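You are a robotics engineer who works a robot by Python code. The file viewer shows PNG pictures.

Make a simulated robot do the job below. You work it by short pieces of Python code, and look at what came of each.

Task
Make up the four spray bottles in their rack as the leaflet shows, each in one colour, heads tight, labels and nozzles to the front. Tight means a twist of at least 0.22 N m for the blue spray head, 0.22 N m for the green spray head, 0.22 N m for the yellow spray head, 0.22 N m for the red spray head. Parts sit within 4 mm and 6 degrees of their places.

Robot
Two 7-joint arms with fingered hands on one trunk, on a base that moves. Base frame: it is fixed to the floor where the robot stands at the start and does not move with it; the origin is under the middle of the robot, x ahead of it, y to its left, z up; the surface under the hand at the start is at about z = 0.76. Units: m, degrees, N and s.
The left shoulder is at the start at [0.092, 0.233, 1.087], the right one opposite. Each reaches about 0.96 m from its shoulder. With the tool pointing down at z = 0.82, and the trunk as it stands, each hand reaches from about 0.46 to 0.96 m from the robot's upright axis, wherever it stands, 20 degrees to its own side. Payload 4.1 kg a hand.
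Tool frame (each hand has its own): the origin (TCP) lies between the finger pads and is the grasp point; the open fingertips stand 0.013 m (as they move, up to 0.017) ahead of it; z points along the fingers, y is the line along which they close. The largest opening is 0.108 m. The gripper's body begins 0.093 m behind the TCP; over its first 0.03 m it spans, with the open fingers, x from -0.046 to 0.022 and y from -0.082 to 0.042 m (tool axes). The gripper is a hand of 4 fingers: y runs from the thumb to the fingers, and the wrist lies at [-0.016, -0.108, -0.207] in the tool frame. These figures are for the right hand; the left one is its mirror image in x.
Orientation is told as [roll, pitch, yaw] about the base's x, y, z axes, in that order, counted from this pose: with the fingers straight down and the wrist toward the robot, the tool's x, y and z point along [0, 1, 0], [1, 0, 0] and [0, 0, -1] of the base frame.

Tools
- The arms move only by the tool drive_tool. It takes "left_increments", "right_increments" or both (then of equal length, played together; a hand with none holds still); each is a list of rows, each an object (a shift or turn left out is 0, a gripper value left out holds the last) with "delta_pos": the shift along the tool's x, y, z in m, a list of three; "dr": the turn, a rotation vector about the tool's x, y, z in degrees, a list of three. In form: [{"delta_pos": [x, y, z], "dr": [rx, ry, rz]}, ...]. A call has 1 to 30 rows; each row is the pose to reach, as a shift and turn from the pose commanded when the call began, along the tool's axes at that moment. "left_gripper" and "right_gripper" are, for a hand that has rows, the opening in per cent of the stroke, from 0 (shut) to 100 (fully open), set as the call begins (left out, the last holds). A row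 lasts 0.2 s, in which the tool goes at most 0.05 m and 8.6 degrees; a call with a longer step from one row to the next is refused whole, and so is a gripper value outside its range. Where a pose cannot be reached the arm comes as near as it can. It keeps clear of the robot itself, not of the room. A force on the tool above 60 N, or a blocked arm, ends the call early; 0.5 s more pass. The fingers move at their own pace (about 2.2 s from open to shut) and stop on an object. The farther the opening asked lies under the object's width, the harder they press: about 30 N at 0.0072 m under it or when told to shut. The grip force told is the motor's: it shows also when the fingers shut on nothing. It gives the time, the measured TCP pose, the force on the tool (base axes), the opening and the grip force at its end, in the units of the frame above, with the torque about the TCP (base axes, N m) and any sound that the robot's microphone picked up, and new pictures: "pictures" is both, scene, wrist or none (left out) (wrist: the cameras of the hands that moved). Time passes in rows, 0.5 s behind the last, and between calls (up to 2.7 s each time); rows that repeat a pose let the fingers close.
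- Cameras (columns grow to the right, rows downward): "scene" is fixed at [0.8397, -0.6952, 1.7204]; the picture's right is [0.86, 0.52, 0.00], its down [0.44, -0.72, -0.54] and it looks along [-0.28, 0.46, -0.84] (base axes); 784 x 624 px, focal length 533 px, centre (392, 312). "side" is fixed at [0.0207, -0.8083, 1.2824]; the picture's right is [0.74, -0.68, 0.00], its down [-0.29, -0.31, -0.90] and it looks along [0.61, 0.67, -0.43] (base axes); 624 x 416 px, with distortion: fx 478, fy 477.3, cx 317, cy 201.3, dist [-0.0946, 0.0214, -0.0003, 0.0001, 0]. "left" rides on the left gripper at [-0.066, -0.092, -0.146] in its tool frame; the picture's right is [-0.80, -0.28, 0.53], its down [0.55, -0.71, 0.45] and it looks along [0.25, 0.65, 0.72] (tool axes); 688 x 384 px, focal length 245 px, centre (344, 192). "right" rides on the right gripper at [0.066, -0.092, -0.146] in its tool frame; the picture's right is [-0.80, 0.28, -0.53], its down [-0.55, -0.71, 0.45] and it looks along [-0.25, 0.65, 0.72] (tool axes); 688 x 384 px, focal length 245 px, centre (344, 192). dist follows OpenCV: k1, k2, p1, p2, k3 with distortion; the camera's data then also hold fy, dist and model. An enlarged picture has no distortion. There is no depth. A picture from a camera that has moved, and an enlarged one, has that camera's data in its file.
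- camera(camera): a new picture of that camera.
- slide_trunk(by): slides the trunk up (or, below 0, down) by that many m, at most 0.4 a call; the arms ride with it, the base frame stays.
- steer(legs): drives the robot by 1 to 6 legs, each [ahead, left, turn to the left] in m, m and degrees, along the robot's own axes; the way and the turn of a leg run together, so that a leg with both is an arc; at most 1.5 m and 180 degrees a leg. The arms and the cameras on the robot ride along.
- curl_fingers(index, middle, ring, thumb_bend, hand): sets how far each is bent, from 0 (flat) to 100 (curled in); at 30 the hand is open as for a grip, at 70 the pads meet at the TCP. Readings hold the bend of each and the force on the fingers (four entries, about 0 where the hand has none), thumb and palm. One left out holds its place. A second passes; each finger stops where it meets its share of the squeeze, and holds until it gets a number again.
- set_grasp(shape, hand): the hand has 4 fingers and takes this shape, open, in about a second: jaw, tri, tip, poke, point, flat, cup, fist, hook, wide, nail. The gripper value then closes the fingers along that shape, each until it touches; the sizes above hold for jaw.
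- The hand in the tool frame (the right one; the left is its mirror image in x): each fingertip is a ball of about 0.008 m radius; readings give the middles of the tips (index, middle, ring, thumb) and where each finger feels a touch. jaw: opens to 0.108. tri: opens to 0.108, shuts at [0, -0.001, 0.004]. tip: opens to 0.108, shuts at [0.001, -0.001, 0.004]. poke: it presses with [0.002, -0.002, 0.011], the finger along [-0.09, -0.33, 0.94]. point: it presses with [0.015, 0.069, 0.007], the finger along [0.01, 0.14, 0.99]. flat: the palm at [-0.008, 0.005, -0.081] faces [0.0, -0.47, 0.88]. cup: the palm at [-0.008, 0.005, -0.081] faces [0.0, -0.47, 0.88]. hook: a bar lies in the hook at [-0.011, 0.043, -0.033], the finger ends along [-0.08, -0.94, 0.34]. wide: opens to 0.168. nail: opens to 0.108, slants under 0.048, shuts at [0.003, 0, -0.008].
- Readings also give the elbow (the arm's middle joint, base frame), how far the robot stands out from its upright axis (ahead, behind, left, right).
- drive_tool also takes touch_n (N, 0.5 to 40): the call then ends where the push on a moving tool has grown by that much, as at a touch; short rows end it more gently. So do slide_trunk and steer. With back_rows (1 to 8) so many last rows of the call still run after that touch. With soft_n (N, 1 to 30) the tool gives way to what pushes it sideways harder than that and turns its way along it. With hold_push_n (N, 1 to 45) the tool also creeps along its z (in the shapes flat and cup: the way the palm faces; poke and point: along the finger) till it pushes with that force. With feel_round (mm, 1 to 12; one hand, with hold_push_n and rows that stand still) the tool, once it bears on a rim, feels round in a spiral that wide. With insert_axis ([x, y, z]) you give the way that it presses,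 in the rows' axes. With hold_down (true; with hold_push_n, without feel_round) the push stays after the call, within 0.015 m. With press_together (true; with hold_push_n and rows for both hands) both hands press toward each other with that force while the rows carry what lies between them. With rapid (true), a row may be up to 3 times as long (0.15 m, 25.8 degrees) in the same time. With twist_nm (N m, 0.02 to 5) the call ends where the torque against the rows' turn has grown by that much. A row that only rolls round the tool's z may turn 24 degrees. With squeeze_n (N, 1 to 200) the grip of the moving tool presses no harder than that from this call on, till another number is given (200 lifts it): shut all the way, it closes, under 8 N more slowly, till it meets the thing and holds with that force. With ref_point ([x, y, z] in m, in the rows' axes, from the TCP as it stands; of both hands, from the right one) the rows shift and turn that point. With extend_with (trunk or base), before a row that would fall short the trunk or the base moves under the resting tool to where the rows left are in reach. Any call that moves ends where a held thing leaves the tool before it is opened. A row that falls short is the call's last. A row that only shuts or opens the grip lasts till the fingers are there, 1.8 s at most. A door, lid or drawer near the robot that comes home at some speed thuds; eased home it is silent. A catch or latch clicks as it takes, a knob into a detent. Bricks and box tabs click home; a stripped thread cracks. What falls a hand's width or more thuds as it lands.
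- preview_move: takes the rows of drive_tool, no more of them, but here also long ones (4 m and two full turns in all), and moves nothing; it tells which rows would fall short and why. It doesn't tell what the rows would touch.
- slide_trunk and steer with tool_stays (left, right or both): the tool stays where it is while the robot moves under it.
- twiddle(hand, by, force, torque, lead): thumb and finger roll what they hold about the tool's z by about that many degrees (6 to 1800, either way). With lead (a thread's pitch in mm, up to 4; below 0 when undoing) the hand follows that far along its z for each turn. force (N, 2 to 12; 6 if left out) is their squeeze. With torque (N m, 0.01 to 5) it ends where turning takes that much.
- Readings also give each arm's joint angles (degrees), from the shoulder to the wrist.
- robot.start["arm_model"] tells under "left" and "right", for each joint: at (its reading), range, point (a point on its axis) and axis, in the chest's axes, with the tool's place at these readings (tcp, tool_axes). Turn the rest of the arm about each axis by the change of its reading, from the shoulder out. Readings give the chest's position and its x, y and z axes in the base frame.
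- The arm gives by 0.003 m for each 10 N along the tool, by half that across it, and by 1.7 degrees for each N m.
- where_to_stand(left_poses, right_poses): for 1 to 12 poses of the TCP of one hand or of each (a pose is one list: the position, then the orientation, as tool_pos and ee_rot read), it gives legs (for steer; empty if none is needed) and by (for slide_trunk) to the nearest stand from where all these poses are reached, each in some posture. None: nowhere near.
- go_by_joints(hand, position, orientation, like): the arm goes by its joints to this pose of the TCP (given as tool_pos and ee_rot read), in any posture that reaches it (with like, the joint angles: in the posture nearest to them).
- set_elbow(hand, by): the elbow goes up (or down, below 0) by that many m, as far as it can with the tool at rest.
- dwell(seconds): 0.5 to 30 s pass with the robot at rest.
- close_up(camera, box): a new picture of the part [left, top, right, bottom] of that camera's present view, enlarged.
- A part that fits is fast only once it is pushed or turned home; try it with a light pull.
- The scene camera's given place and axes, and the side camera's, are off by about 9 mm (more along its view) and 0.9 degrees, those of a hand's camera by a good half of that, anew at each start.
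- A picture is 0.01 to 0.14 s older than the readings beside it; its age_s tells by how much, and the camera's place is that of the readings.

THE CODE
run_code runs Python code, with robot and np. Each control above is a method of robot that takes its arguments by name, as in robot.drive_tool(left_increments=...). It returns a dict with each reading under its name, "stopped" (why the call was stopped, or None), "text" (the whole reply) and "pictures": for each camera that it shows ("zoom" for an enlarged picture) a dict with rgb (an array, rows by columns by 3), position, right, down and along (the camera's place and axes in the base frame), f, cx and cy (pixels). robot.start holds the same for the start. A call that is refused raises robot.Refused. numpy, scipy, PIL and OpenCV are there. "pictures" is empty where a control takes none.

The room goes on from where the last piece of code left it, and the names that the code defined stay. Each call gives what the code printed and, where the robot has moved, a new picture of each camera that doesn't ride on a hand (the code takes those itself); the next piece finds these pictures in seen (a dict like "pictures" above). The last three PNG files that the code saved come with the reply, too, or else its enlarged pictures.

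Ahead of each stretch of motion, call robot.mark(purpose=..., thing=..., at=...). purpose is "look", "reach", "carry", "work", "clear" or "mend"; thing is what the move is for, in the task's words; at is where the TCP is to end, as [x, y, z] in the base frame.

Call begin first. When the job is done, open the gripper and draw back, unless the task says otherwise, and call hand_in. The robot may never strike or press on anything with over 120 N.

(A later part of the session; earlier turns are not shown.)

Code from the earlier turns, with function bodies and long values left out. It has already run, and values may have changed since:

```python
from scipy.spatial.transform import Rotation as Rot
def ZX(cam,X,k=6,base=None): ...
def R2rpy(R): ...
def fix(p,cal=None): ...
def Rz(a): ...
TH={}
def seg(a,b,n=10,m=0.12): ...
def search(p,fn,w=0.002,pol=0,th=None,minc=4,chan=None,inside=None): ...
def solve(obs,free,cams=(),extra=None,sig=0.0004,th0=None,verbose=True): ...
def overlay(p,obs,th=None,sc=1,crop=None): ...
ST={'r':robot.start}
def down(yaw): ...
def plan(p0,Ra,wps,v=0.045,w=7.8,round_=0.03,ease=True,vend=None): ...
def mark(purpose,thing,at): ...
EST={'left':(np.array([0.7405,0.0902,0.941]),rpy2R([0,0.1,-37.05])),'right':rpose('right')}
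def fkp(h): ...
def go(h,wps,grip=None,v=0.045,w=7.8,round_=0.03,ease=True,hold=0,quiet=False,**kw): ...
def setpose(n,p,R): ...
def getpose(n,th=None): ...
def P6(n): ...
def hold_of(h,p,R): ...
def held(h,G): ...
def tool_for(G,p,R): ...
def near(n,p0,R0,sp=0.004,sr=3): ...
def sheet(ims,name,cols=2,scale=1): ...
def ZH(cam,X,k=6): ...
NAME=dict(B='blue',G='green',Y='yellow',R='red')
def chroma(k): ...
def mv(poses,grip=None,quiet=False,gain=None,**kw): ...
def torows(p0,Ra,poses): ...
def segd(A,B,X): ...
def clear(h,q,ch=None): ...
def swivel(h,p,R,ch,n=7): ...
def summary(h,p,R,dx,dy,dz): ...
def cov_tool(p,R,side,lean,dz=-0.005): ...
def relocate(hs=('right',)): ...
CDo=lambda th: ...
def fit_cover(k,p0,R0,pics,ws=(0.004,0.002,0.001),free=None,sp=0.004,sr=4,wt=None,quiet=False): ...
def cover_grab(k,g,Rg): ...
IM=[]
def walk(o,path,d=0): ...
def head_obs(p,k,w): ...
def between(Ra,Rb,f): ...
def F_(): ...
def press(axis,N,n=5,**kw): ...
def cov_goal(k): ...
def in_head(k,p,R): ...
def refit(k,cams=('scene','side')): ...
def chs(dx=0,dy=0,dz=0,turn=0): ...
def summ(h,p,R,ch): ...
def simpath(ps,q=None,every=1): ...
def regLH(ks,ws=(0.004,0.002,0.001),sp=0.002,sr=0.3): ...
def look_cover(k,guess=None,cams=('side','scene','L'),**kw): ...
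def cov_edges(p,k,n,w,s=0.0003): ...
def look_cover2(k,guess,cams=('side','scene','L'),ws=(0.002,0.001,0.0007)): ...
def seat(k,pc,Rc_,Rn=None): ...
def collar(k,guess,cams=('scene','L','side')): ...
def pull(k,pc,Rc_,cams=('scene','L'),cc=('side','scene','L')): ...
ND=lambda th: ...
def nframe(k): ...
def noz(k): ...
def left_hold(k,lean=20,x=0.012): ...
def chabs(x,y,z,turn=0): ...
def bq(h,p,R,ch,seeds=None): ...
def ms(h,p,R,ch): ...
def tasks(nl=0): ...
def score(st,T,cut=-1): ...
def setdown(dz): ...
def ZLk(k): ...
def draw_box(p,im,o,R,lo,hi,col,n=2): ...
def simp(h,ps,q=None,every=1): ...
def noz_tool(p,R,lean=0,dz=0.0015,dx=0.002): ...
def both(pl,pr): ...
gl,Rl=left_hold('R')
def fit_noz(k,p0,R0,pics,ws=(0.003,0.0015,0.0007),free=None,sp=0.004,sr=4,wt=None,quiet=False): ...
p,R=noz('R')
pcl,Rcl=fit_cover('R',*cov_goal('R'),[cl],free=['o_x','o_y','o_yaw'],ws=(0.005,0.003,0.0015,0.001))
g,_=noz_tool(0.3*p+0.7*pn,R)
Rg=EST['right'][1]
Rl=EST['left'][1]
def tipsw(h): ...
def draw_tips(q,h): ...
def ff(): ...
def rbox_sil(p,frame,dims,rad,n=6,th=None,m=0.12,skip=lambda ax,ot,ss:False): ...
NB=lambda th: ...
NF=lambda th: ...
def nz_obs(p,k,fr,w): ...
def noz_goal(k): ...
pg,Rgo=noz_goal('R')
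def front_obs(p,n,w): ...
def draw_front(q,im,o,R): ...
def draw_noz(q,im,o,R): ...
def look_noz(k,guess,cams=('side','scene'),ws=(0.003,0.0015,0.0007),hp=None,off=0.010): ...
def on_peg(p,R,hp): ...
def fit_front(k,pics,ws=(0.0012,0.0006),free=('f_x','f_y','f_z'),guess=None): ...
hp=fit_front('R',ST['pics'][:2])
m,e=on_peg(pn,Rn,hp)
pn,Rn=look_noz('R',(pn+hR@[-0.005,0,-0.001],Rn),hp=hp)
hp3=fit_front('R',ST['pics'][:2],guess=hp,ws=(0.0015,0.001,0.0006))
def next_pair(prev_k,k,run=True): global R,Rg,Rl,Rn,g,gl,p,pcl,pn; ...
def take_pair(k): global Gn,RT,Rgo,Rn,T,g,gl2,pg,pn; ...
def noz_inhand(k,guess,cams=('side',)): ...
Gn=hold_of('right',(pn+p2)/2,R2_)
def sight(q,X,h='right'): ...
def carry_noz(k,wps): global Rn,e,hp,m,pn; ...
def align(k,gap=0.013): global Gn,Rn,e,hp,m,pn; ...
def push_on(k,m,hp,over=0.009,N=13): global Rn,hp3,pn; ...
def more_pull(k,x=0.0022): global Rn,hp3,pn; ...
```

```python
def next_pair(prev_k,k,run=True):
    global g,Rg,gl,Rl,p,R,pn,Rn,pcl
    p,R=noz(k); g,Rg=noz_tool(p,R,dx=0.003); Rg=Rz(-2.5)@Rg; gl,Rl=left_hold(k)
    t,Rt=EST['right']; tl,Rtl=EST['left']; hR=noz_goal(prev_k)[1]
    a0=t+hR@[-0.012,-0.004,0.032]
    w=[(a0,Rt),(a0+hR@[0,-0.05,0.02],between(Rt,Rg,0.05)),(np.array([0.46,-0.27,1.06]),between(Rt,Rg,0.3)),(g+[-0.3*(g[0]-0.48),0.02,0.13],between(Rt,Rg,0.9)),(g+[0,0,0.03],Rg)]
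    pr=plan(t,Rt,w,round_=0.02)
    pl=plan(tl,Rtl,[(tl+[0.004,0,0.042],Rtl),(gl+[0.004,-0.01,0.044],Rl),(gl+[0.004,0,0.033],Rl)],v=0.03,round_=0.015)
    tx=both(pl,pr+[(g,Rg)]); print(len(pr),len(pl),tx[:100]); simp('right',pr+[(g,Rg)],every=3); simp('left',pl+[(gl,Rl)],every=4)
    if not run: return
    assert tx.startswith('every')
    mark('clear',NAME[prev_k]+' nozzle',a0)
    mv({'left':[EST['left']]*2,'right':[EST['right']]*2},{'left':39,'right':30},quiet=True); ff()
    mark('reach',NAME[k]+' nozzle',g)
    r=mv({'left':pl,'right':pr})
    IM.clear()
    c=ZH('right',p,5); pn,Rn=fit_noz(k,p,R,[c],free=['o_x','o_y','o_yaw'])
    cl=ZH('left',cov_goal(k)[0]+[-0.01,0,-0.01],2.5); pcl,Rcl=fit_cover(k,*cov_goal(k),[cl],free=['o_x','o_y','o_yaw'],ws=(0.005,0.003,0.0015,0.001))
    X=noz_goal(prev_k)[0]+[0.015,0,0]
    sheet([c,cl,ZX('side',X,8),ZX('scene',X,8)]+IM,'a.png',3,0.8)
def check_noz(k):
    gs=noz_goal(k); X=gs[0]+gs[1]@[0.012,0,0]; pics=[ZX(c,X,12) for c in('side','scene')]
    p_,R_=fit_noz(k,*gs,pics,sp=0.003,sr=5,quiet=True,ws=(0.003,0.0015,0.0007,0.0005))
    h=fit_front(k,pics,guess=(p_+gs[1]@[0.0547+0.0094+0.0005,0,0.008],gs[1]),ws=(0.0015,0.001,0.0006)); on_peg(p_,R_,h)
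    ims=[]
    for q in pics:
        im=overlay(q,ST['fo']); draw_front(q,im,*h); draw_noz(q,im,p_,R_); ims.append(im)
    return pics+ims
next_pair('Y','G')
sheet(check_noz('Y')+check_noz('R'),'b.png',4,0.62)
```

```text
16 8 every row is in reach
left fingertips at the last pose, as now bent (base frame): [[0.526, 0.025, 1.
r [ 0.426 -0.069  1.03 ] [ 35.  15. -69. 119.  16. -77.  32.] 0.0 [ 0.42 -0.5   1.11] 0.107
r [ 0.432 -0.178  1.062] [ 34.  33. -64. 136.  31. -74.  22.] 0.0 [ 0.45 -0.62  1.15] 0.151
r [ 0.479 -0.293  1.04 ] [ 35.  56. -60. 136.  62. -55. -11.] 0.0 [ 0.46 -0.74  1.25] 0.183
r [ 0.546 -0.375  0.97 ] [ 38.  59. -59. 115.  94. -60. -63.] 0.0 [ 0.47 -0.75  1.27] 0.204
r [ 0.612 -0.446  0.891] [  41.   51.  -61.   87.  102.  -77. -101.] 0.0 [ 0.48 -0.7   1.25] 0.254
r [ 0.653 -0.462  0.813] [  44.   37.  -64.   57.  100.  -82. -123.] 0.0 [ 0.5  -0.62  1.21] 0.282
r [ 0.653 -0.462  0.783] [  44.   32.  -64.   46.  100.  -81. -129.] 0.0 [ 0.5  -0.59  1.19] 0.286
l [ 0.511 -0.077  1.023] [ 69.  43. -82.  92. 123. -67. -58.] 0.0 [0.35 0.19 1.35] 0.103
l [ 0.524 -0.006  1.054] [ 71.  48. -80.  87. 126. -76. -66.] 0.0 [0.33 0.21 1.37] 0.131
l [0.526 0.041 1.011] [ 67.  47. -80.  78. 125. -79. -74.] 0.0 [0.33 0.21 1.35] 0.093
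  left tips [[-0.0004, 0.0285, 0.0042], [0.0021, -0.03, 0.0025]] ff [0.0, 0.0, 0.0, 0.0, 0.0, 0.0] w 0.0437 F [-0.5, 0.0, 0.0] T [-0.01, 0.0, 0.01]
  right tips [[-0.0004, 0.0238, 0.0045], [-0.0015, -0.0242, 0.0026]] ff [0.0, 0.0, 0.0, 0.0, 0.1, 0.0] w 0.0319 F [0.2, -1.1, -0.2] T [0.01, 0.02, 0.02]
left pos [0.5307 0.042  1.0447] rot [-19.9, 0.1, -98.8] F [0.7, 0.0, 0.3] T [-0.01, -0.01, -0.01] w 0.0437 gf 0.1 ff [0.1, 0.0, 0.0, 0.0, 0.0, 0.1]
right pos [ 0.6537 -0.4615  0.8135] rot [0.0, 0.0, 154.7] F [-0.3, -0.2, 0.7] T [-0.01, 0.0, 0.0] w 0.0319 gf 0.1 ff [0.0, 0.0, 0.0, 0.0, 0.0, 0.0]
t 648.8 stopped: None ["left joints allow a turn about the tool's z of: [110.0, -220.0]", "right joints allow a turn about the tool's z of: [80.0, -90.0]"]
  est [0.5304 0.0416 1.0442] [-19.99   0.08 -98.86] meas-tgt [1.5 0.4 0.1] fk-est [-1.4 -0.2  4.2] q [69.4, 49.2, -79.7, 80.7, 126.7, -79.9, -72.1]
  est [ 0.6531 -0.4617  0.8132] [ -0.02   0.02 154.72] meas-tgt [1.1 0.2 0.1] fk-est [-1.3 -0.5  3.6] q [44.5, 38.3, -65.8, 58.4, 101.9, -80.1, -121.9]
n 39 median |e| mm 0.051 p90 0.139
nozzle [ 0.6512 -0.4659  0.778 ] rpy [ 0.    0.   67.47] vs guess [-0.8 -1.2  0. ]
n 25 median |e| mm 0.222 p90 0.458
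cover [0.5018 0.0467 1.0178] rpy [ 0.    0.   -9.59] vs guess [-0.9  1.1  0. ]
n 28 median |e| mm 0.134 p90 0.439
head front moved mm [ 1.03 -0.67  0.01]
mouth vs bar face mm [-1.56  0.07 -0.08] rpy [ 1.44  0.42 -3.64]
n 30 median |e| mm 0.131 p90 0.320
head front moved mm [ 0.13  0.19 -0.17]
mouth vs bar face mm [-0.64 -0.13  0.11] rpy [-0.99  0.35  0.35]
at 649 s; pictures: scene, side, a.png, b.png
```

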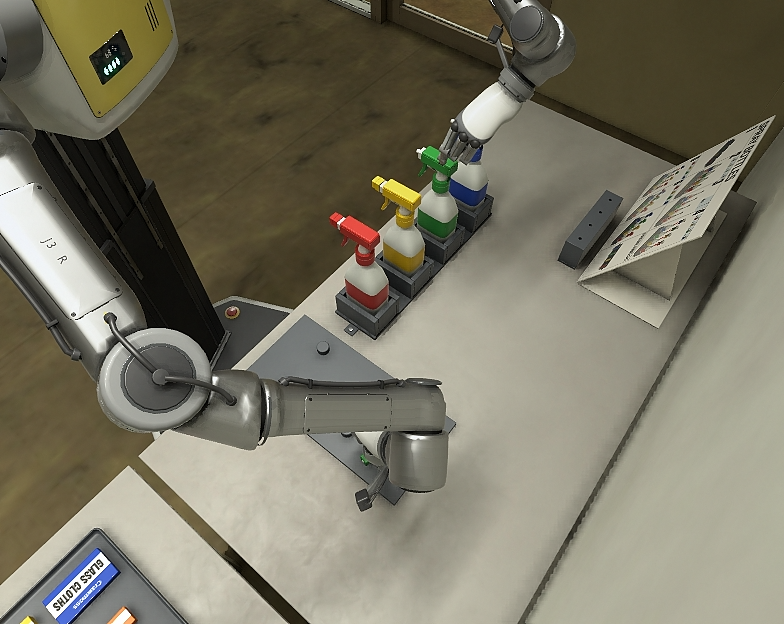

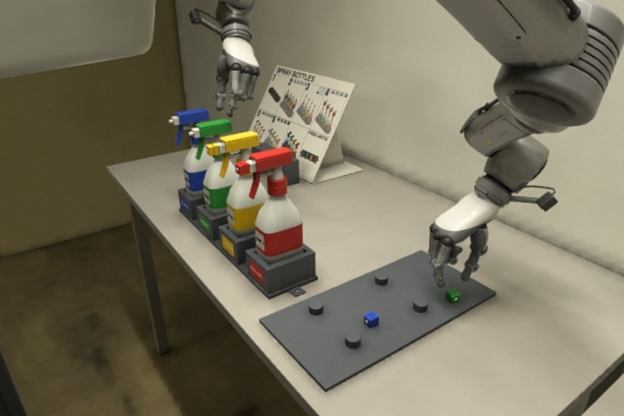

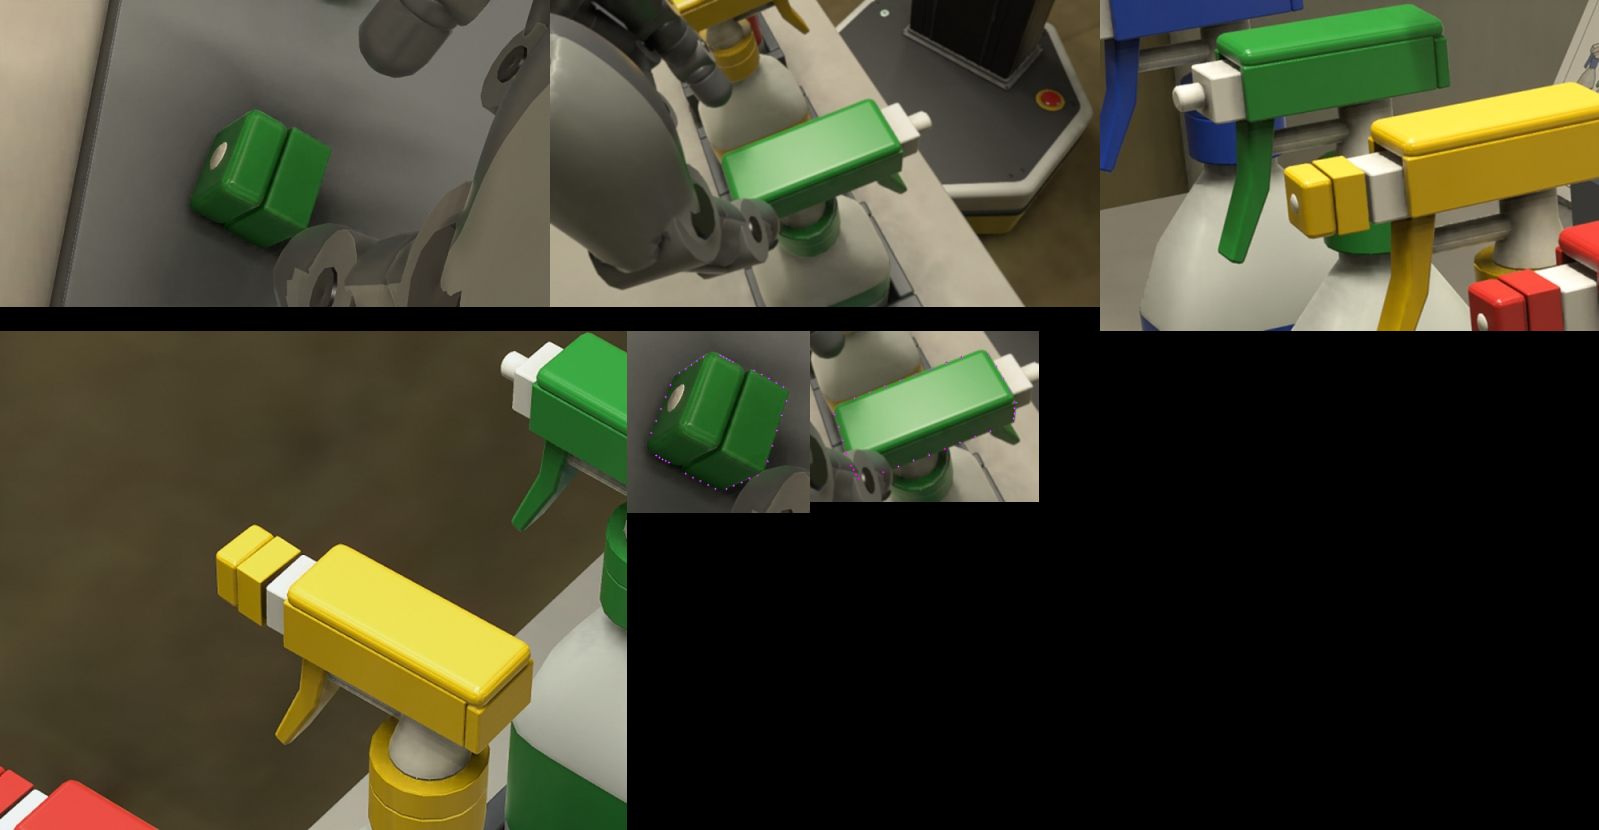

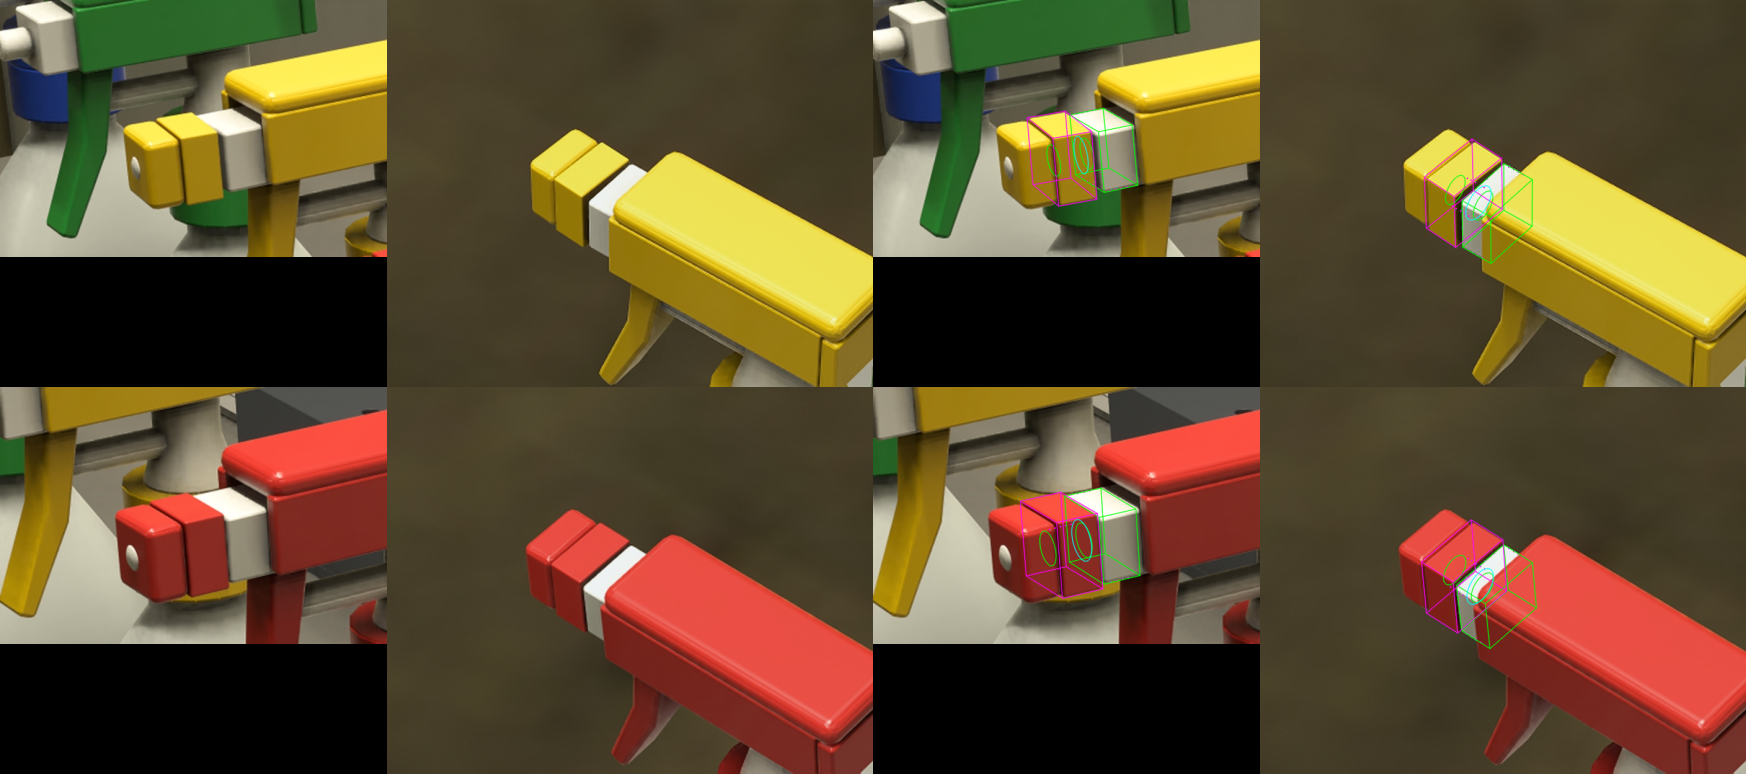

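```python
def noz_tool(p,R,lean=0,dz=0.001,dx=0.0035):
    Rt=R@Rot.from_euler('y',lean,degrees=True).as_matrix()@down(90)
    return p+R@[dx,0,dz]-Rt@[0.0,-0.0015,0.0037],Rt
take_pair('G')
p2,R2_=noz_inhand('G',(p,Rn))
Gn=hold_of('right',(pn+p2)/2,R2_); T,RT=tool_for(Gn,pg+Rgo@[-0.015,0,0],Rgo); print(T,R2rpy(RT))
t,Rt=EST['right']
wps=[(t+[0,0,0.04],Rt),(np.array([0.56,-0.37,0.99]),between(Rt,RT,0.45)),(np.array([0.46,-0.24,1.065]),between(Rt,RT,0.85)),(T+Rgo@[-0.008,-0.10,0.052],RT),(T+Rgo@[-0.012,-0.03,0.03],RT),(T+Rgo@[-0.006,0,0.003],RT),(T,RT)]
ps=plan(t,Rt,wps,round_=0.025); tx=robot.preview_move(right_increments=torows(t,Rt,ps+[(T+Rgo@[0.025,0,0],RT)]))['text']; print(len(ps),tx[:100]); q=simp('right',ps,every=2); print(sight(q,pg))
```

```text
n 34 median |e| mm 0.040 p90 0.167
nozzle [ 0.6516 -0.4656  0.778 ] rpy [ 0.    0.   66.96] vs guess [0.4 0.3 0. ]
nozzle in tool [ 3.5 -1.9  4.7]
  left tips [[-0.0012, 0.0185, 0.0028], [0.0014, -0.019, 0.0024]] ff [12.5, 0.0, 0.0, 0.0, 12.5, 0.0] w 0.0233 F [-0.1, -0.7, 0.6] T [-0.02, 0.05, -0.01]
  right tips [[0.0007, 0.0122, 0.0037], [0.0004, -0.0158, 0.0028]] ff [13.6, 0.0, 0.0, 0.0, 13.8, 0.0] w 0.0129 F [0.3, -0.5, 0.5] T [0.07, 0.01, 0.02]
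n 60 median |e| mm 0.184 p90 0.457
nozzle [ 0.6506 -0.4655  0.7785] rpy [ 0.39  0.39 68.69] vs guess [-1.4 -0.7  0.5]
[ 0.0038 -0.0009  0.0042]
[0.4385 0.0564 1.0077] [-0.4337  0.3845 77.0967]
n 59 median |e| mm 0.035 p90 0.075
nozzle [ 0.6511 -0.4648  0.7782] [-0.57  1.03 67.95] R2 [0.6 0.6 0.2]
[0.4381 0.0566 1.0079] [-1.0214 -0.6099 77.8371]
19 every row is in reach
right fingertips at the last pose, as now bent (base frame): [[0.464, 0.066, 1
r [ 0.651 -0.462  0.802] [  44.   36.  -65.   54.  101.  -80. -125.] 0.0 [ 0.5  -0.61  1.21] 0.282
r [ 0.624 -0.434  0.873] [  42.   48.  -63.   81.  103.  -74. -101.] 0.0 [ 0.49 -0.68  1.24] 0.251
r [ 0.586 -0.397  0.942] [ 40.  56. -61. 103.  99. -63. -74.] 0.0 [ 0.48 -0.73  1.27] 0.224
r [ 0.546 -0.351  1.001] [ 38.  59. -59. 121.  86. -55. -44.] 0.0 [ 0.47 -0.75  1.28] 0.204
r [ 0.497 -0.288  1.037] [ 34.  53. -57. 133.  61. -59.  -9.] 0.0 [ 0.46 -0.73  1.23] 0.177
r [ 0.456 -0.22   1.064] [ 33.  39. -59. 137.  41. -72.  15.] 0.0 [ 0.45 -0.66  1.17] 0.168
r [ 0.436 -0.136  1.062] [ 37.  25. -64. 130.  31. -79.  24.] 0.0 [ 0.45 -0.56  1.14] 0.143
r [ 0.418 -0.051  1.059] [ 40.  12. -67. 119.  25. -81.  30.] 0.0 [ 0.44 -0.47  1.14] 0.145
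r [0.423 0.03  1.033] [ 44.   2. -68. 102.  24. -74.  30.] 0.0 [ 0.43 -0.41  1.15] 0.113
r [0.438 0.057 1.008] [ 45.  -1. -69.  93.  24. -69.  28.] 0.0 [ 0.43 -0.39  1.15] 0.093
[np.float64(0.091), np.float64(0.05)]
at 652 s; pictures: scene, side, a.png
```

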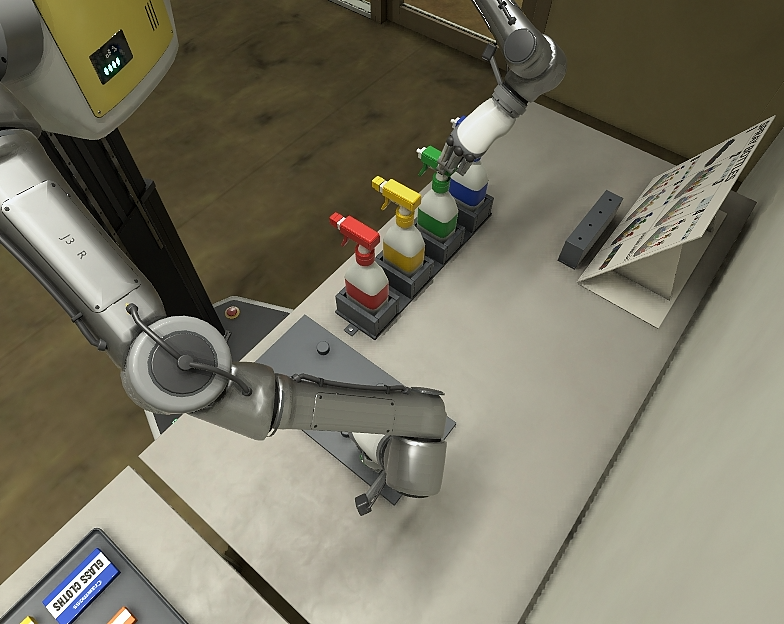

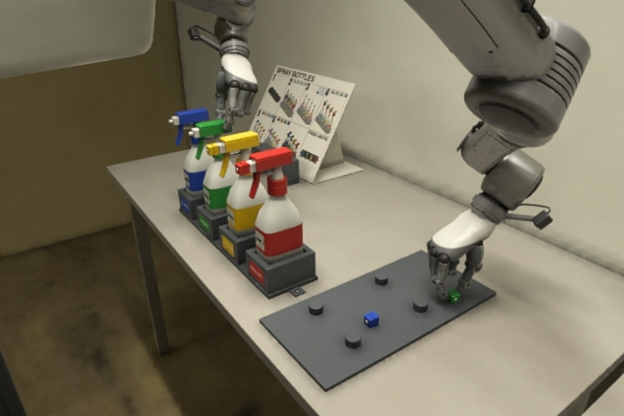

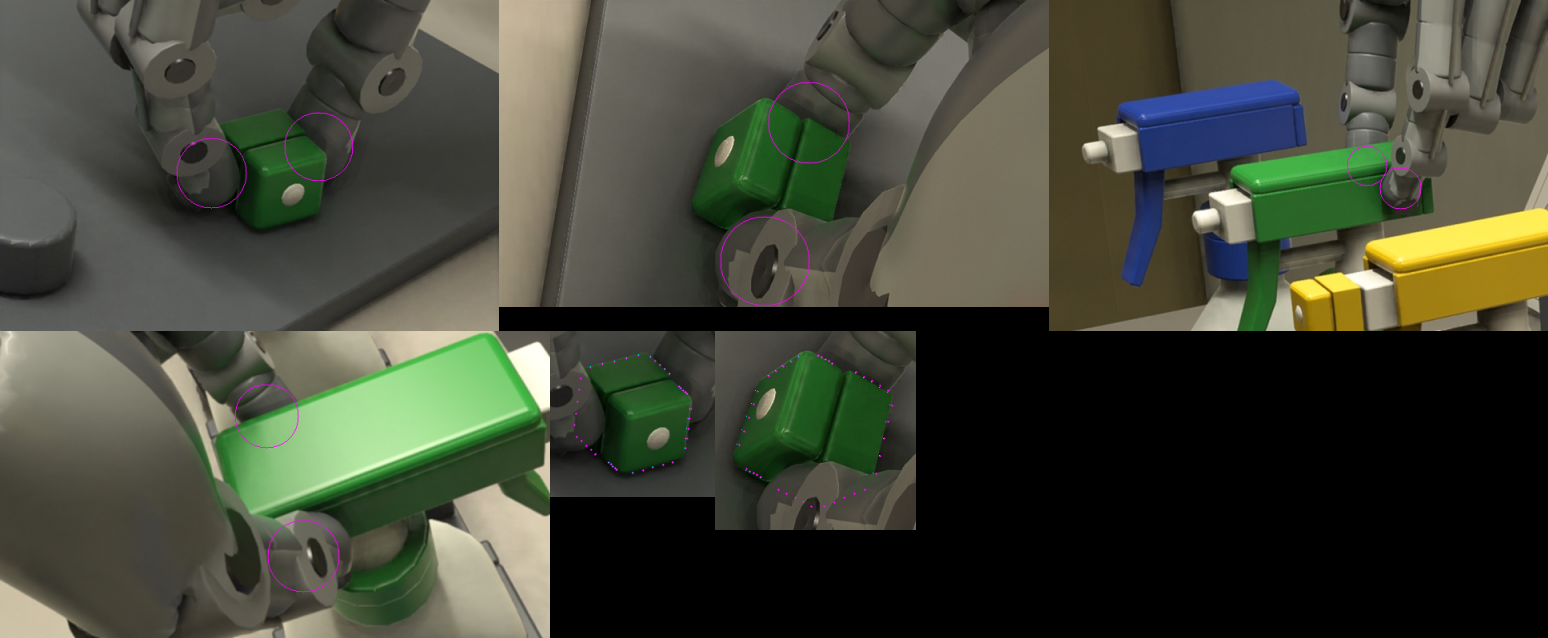

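```python
carry_noz('G',wps)
```

```text
r [ 0.651 -0.462  0.802] [  44.   36.  -65.   54.  101.  -80. -125.] 0.0 [ 0.5  -0.61  1.21] 0.282
r [0.438 0.057 1.008] [ 45.  -1. -69.  93.  24. -69.  28.] 0.0 [ 0.43 -0.39  1.15] 0.093
sight [np.float64(0.091), np.float64(0.05)]
right pos [0.4381 0.0588 1.0052] rot [-1.2, -0.5, 77.8] F [0.3, 0.6, 0.1] T [-0.04, -0.03, -0.04] w 0.0129 gf 13.7 ff [13.3, 0.0, 0.0, 0.0, 13.1, 0.0]
t 657.5 stopped: None ["right joints allow a turn about the tool's z of: [40.0, -80.0]"]
  est [0.4375 0.0565 1.0072] [-1.08 -0.56 77.83] meas-tgt [-1.3 -0.2 -1.7] fk-est [-1.   2.6  1.8] q [47.9, 1.1, -71.7, 93.7, 25.5, -67.5, 31.9]
  left tips [[-0.0004, 0.0175, 0.0039], [0.0014, -0.019, 0.0024]] ff [13.4, 0.0, 0.0, 0.0, 13.2, 0.0] w 0.0234 F [-0.1, -0.2, 0.2] T [0.0, -0.02, 0.01]
  right tips [[0.0007, 0.0122, 0.0037], [0.0004, -0.0158, 0.0028]] ff [13.3, 0.0, 0.0, 0.0, 13.1, 0.0] w 0.0129 F [0.3, 0.6, 0.1] T [-0.04, -0.03, -0.04]
[0.4431, -0.3913, 1.1605]
n 60 median |e| mm 0.082 p90 0.153
R2 [ 0.1 -0.3 -1.9] [ 0.01 -0.07 -0.16]
mouth vs bar face mm [-16.28  -0.5   -0.71] rpy [-1.53 -0.91  0.1 ]
n 41 median |e| mm 0.123 p90 0.309
head front moved mm [-0.2  -0.3  -0.08]
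mouth vs bar face mm [-16.07  -0.2   -0.63] rpy [-1.53 -0.91  0.1 ]
at 657 s; pictures: scene, side, b.png
```

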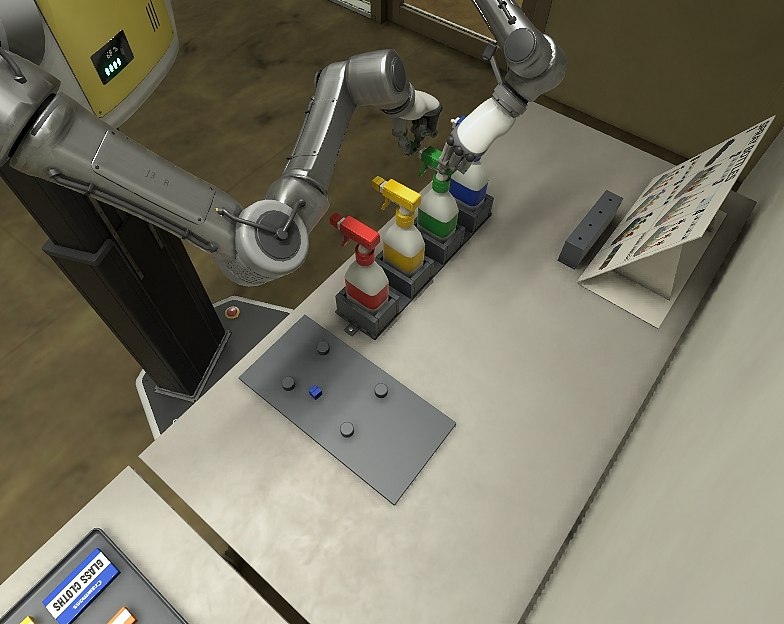

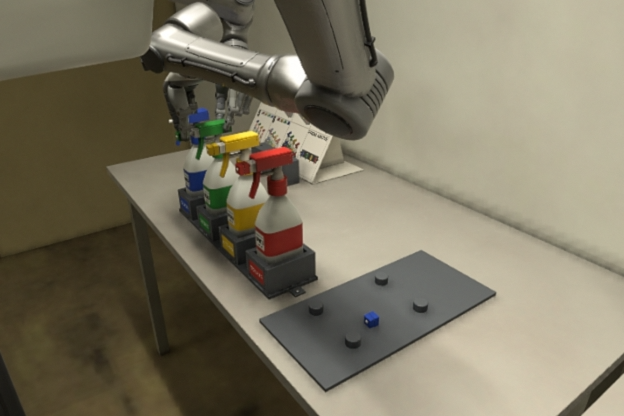

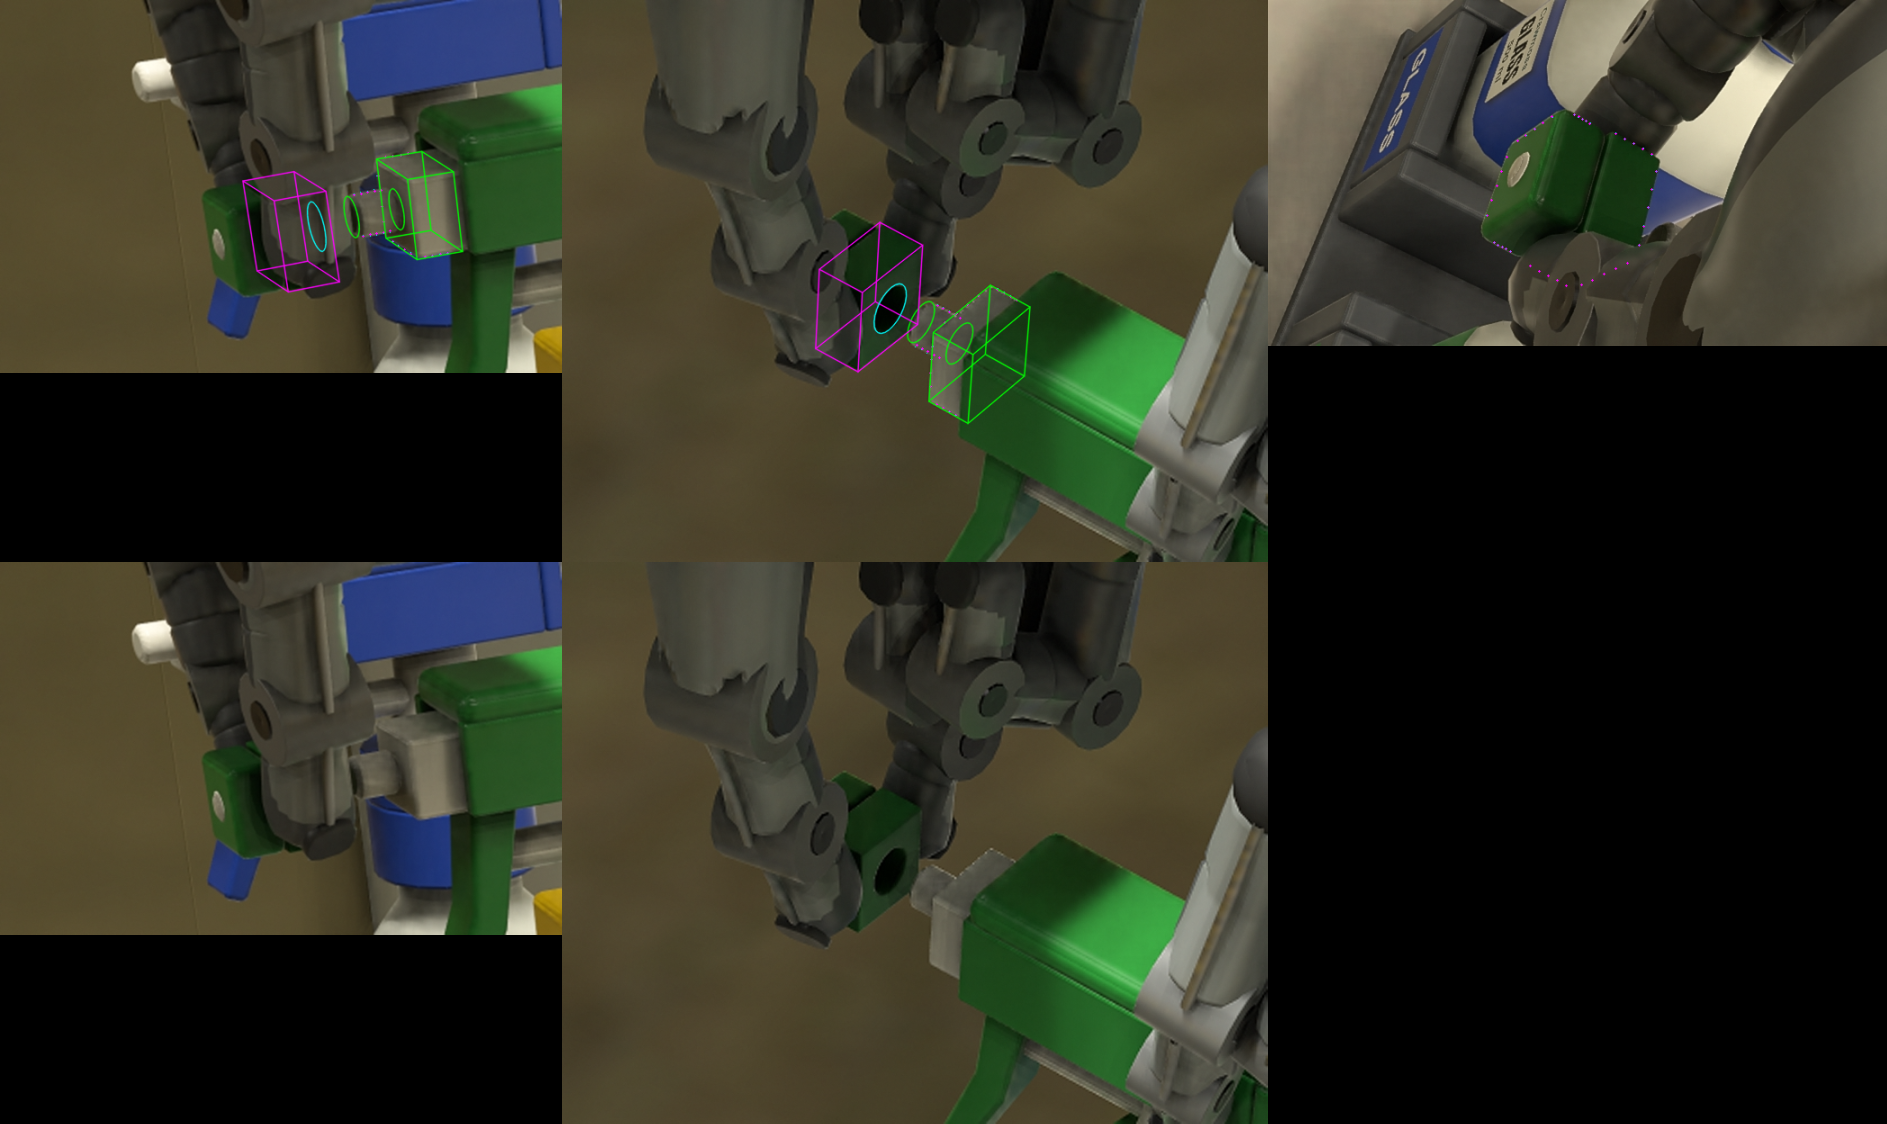

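```python
def push_on(k,m,hp,over=0.009,N=13):
    global pn,Rn,hp3
    t,Rt=EST['right']; hR=hp[1]; cor=hR@[0,-m[1],-m[2]]; D=-m[0]
    mark('work',NAME[k]+' nozzle',t+cor+hR@[D,0,0])
    gaps=[x for x in(0.0135,0.0115) if x<D-0.0005]+[0.0095,0.0075,0.0055,0.0035,0.0015]+list(-np.arange(0.0005,over+1e-4,0.0017))
    ps=[(t+cor+hR@[D-x,0,0],Rt) for x in gaps]; f0=fkp('right')
    r=mv({'right':ps},touch_n=N,gain=0); ff(); d=fkp('right')-f0; print('fk moved',(hR.T@d*1000).round(1))
    snap='snap' in r['text']
    X=pn+d; sheet([ZX(c,X,12) for c in('side','scene')],'a.png',3,0.8)
    if not snap or r['stopped']: return False
    t,Rt=EST['right']; back=-gaps[-1]+0.0035
    ps=[(t+hR@[-x,0,0],Rt) for x in (0.004,0.008,back-0.001,back,back)]
    r=mv({'right':ps},gain=0); ff()
    pn,Rn=look_noz(k,(hp[0]+hR@[-0.0547-0.0025-0.0094,0,-0.008],Rn),hp=hp)
    hp3=fit_front(k,ST['pics'][:2],guess=(hp[0]+hR@[-0.0015,0,0],hR),ws=(0.0015,0.001,0.0006)); on_peg(pn,Rn,hp3)
    sheet(ST['ims']+ST['pics'][:2],'b.png',3,0.8); return True
print(push_on('G',m,hp))
```

```text
right pos [0.459  0.056  1.0089] rot [-0.7, -0.8, 78.0] F [-10.0, 1.4, 4.7] T [-0.02, 0.06, -0.06] w 0.0121 gf 14.1 ff [14.3, 0.0, 0.1, 0.1, 14.5, 0.0]
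t 660.6 stopped: None ["right joints allow a turn about the tool's z of: [50.0, -80.0]", 'heard: pop, snap']
  est [0.4623 0.0528 1.0078] [-1.08 -0.56 77.83] meas-tgt [-4.5  1.1  1.4] fk-est [-6.2  2.3  3.8] q [48.9, 2.4, -70.3, 92.7, 27.9, -65.9, 29.7]
SOUND ['heard: pop, snap']
  left tips [[-0.0004, 0.0175, 0.0039], [0.0014, -0.019, 0.0024]] ff [12.2, 0.0, 0.1, 0.0, 12.2, 0.0] w 0.0235 F [7.8, -1.1, -0.5] T [0.0, -0.03, 0.03]
  right tips [[0.0007, 0.0122, 0.0037], [0.0004, -0.0158, 0.0028]] ff [14.3, 0.0, 0.1, 0.1, 14.5, 0.0] w 0.0121 F [-10.0, 1.4, 4.7] T [-0.02, 0.06, -0.06]
fk moved [20.  -0.9  2.7]
right pos [0.4501 0.0559 1.006 ] rot [-1.1, -0.5, 77.8] F [1.3, 0.2, -1.0] T [-0.01, -0.01, 0.02] w 0.0126 gf 14.3 ff [13.7, 0.0, 0.1, 0.1, 14.3, 0.0]
t 662.1 stopped: None ["right joints allow a turn about the tool's z of: [40.0, -80.0]"]
  est [0.45   0.0548 1.0078] [-1.08 -0.56 77.83] meas-tgt [-0.2 -0.4 -0.4] fk-est [-3.3  1.1  1.6] q [48.3, 1.7, -70.9, 93.1, 26.6, -66.7, 30.7]
  left tips [[-0.0004, 0.0175, 0.0039], [0.0014, -0.019, 0.0024]] ff [12.7, 0.0, 0.0, 0.1, 12.4, 0.0] w 0.0234 F [-0.4, -0.3, 1.1] T [-0.04, 0.0, 0.0]
  right tips [[0.0007, 0.0122, 0.0037], [0.0004, -0.0158, 0.0028]] ff [13.7, 0.0, 0.1, 0.1, 14.3, 0.0] w 0.0126 F [1.3, 0.2, -1.0] T [-0.01, -0.01, 0.02]
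n 53 median |e| mm 0.056 p90 0.126
R2 [-0.5 -0.3 -1.4] [-0.04 -0.06 -0.18]
mouth vs bar face mm [-4.04 -0.26 -0.17] rpy [-0.82 -1.02  0.27]
n 17 median |e| mm 0.103 p90 0.220
head front moved mm [-1.73 -0.53  0.04]
mouth vs bar face mm [-0.82  0.27 -0.22] rpy [-0.82 -1.02  0.27]
True
at 662 s; pictures: scene, side, a.png, b.png
```

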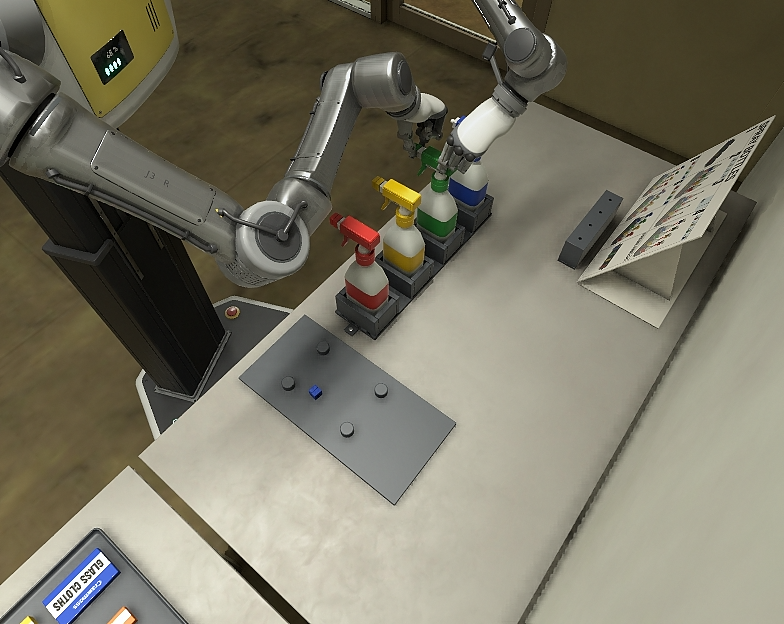

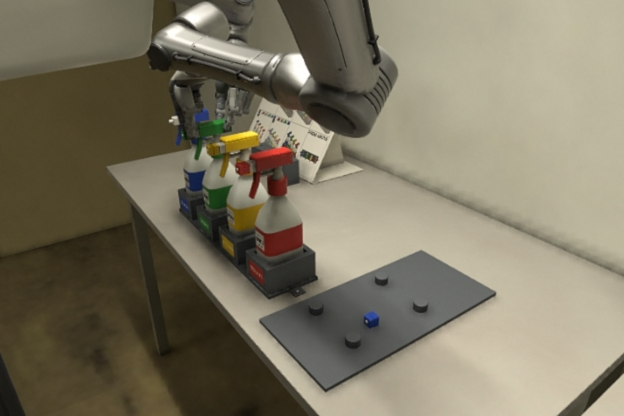

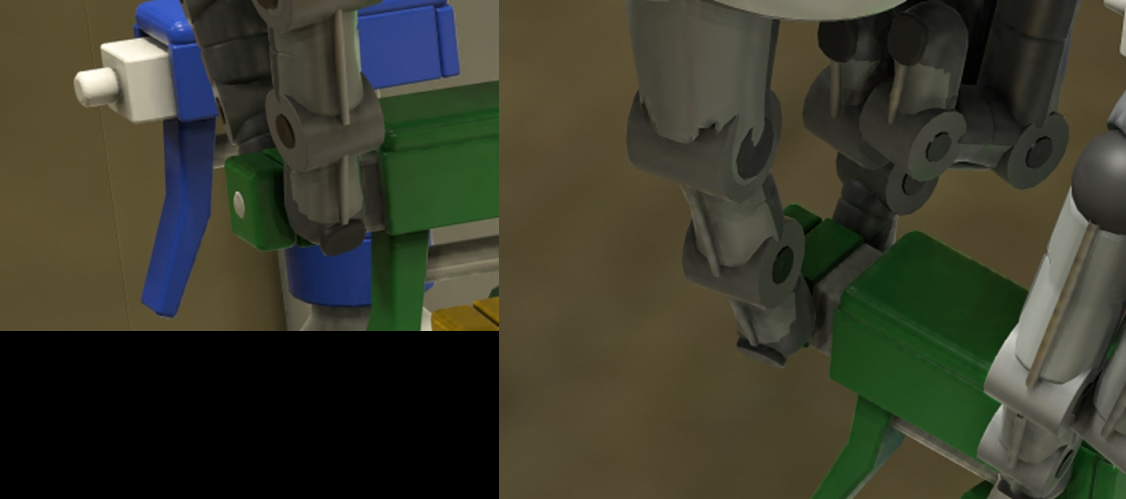

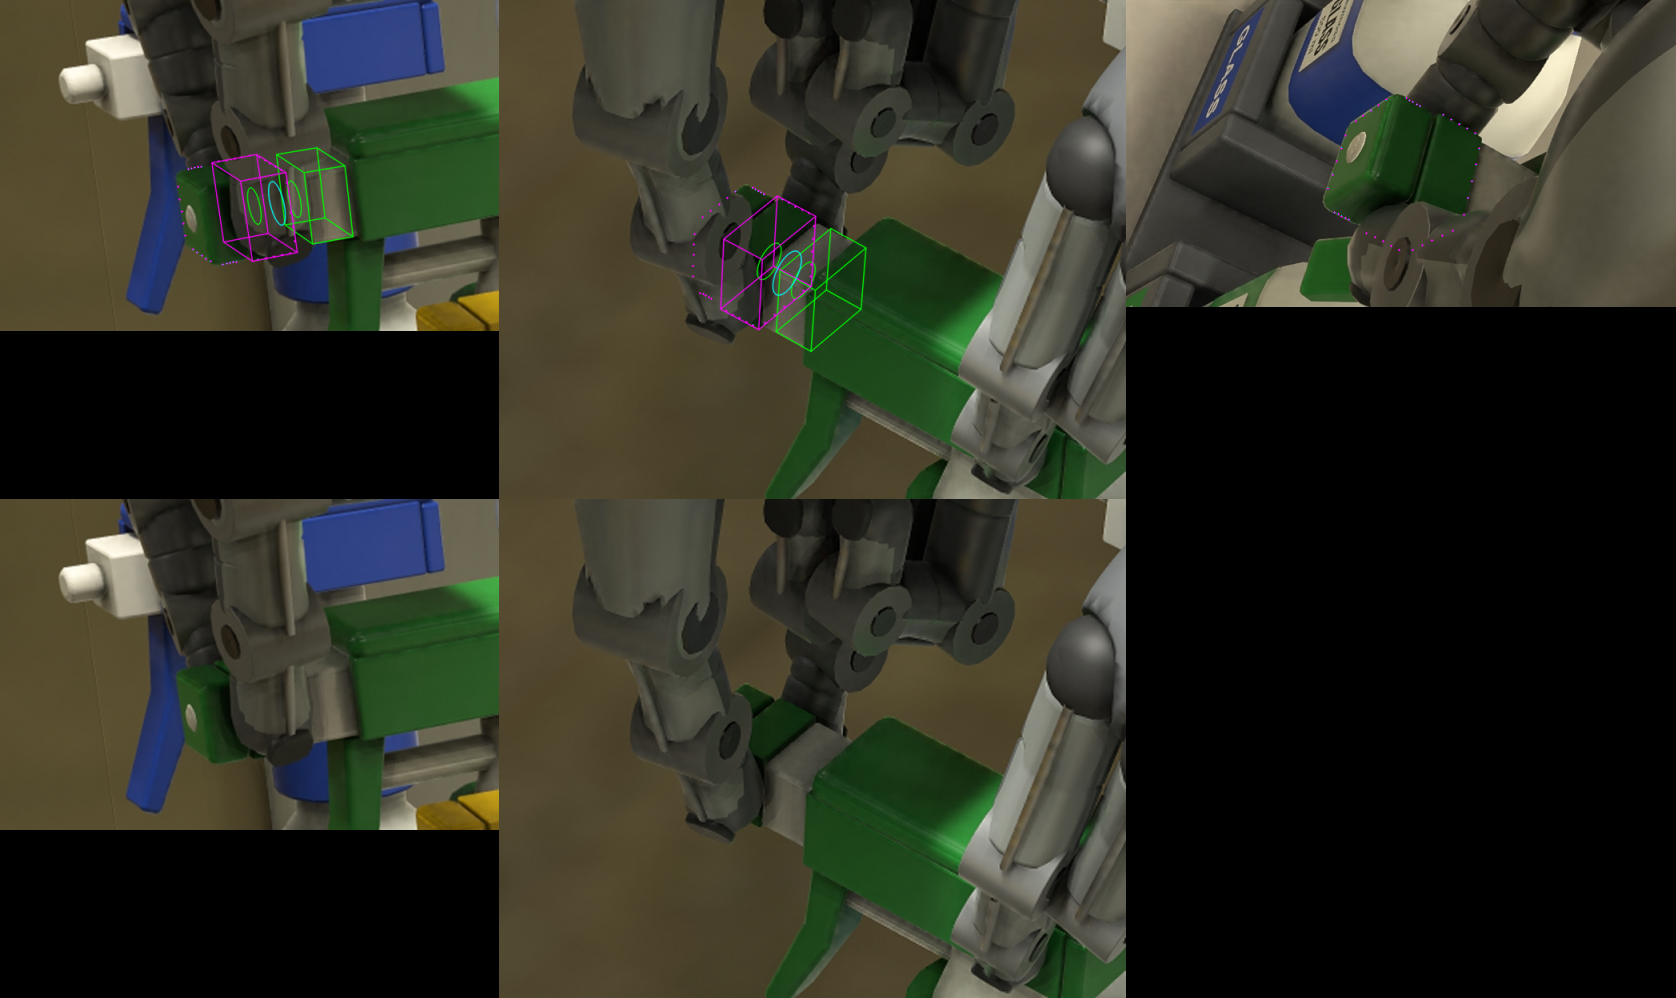

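```python
TH.update(cv_r=0.002,cv_in=0.0003)
CW=lambda th:((-0.035,-0.0129,-0.0219),(0.035,0.0129,-0.004))
CT=lambda th:((-0.035+th['cv_in'],-0.0129+th['cv_in'],-0.0042),(0.035-th['cv_in'],0.0129-th['cv_in'],th.get('cv_t',0.0)))
TH['cv_t']=0.0
def cov_obs2(p,k,n,w):
    fr=lambda th:getpose(n,th); c=fr(TH)[0]+[0,0,-0.011]
    f1,_=rbox_sil(p,fr,CW,lambda th:0.0004,8,skip=lambda ax,ot,ss:(ax!=2 and ss[1]==1) or (ax==1 and ss==(0,0)))
    f2,_=rbox_sil(p,fr,CT,lambda th:th['cv_r'],8,skip=lambda ax,ot,ss:ax==2 or ss[1]==0)
    O=[search(p,fn,w,1,chan=chroma(k),inside=c,minc=6) for fn in f1+f2]
    # front edge of the near wall
    o,R=fr(TH); sy=np.sign((R.T@(fix(p)['position']-o))[1]); cx=(R.T@(fix(p)['position']-o))[0]
    yy=sy*(0.0096 if cx<-0.035 else 0.0129)
    def fn(th):
        o,R=fr(th); return seg(o+R@[-0.035,yy,-0.0219],o+R@[-0.035,yy,-0.007],6,0.1)
    O.append(search(p,fn,w,1,chan=chroma(k),inside=o+R@[0,yy,-0.012],minc=6))
    return O
def fit_cov2(k,guess,pics,ws=(0.002,0.001,0.0006),sp=0.003,sr=3,extra_free=[]):
    setpose('o',*guess)
    for w in ws:
        O=[o for q in pics for o in cov_obs2(q,k,'o',w) if len(o['idx'])]
        solve(O,P6('o')+extra_free,extra=near('o',*guess,sp,sr),sig=0.0002,verbose=w==ws[-1])
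    IM.extend([overlay(q,O,crop=30) for q in pics]); return getpose('o')
def rel_cover(pc,Rc_,h):
    o,hR=h; d=hR.T@(pc-o)-[-0.0102,0,0.0063]; e=Rot.from_matrix(hR.T@Rc_).as_euler('xyz',degrees=True); print('   cover vs its bar mm',(d*1000).round(2),'rpy',e.round(2)); return d,e
IM.clear()
for k in 'BGYR':
    gs=cov_goal(k); pics=[ZX(c,gs[0]+[0,0,-0.012],8) for c in('side','scene')]
    pc,Rc_=fit_cov2(k,gs,pics); print(k,end=' '); in_head(k,pc,Rc_)
    if k=='G': rel_cover(pc,Rc_,hp3)
    elif k=='B': rel_cover(pc,Rc_,fit_front(k,[ZX(c,noz_goal(k)[0]+[0.012,0,0],12) for c in('side','scene')]))
    else: check_noz(k); IM.pop(); IM.pop(); rel_cover(pc,Rc_,getpose('f'))
sheet(IM,'c.png',4,1.2)
```

```text
n 37 median |e| mm 0.147 p90 0.486
B cover vs goal mm [ 0.39 -1.78  1.17] rpy [ 4.07 -0.4  -1.07] foot [  0.58  -0.22 -14.47]
n 43 median |e| mm 0.150 p90 0.494
head front moved mm [ 0.06 -0.72  0.42]
   cover vs its bar mm [ 0.33 -1.06  0.75] rpy [ 4.07 -0.4  -1.07]
n 70 median |e| mm 0.169 p90 0.513
G cover vs goal mm [ 0.59 -0.93  0.78] rpy [ 4.42 -0.46  0.73] foot [  0.74   0.77 -14.86]
   cover vs its bar mm [ 4.02 -0.1   0.81] rpy [ 4.42 -0.46  0.73]
n 66 median |e| mm 0.139 p90 0.534
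Y cover vs goal mm [0.43 0.09 0.88] rpy [-0.59  0.58  0.61] foot [  0.21  -0.14 -14.82]
n 27 median |e| mm 0.090 p90 0.241
head front moved mm [ 0.66 -0.63  0.08]
mouth vs bar face mm [-1.19  0.15 -0.08] rpy [ 1.72 -0.04 -2.96]
   cover vs its bar mm [0.66 0.43 0.76] rpy [-0.59  0.58  0.61]
n 68 median |e| mm 0.143 p90 0.638
R cover vs goal mm [-0.48  0.04  1.17] rpy [0.05 0.05 1.07] foot [ -0.5    0.06 -14.53]
n 24 median |e| mm 0.152 p90 0.476
head front moved mm [ 0.49 -0.38  0.39]
mouth vs bar face mm [-1.    0.49 -0.43] rpy [-1.2   0.27  0.68]
   cover vs its bar mm [-0.11  1.01  0.76] rpy [0.05 0.05 1.07]
at 662 s; pictures: c.png
```

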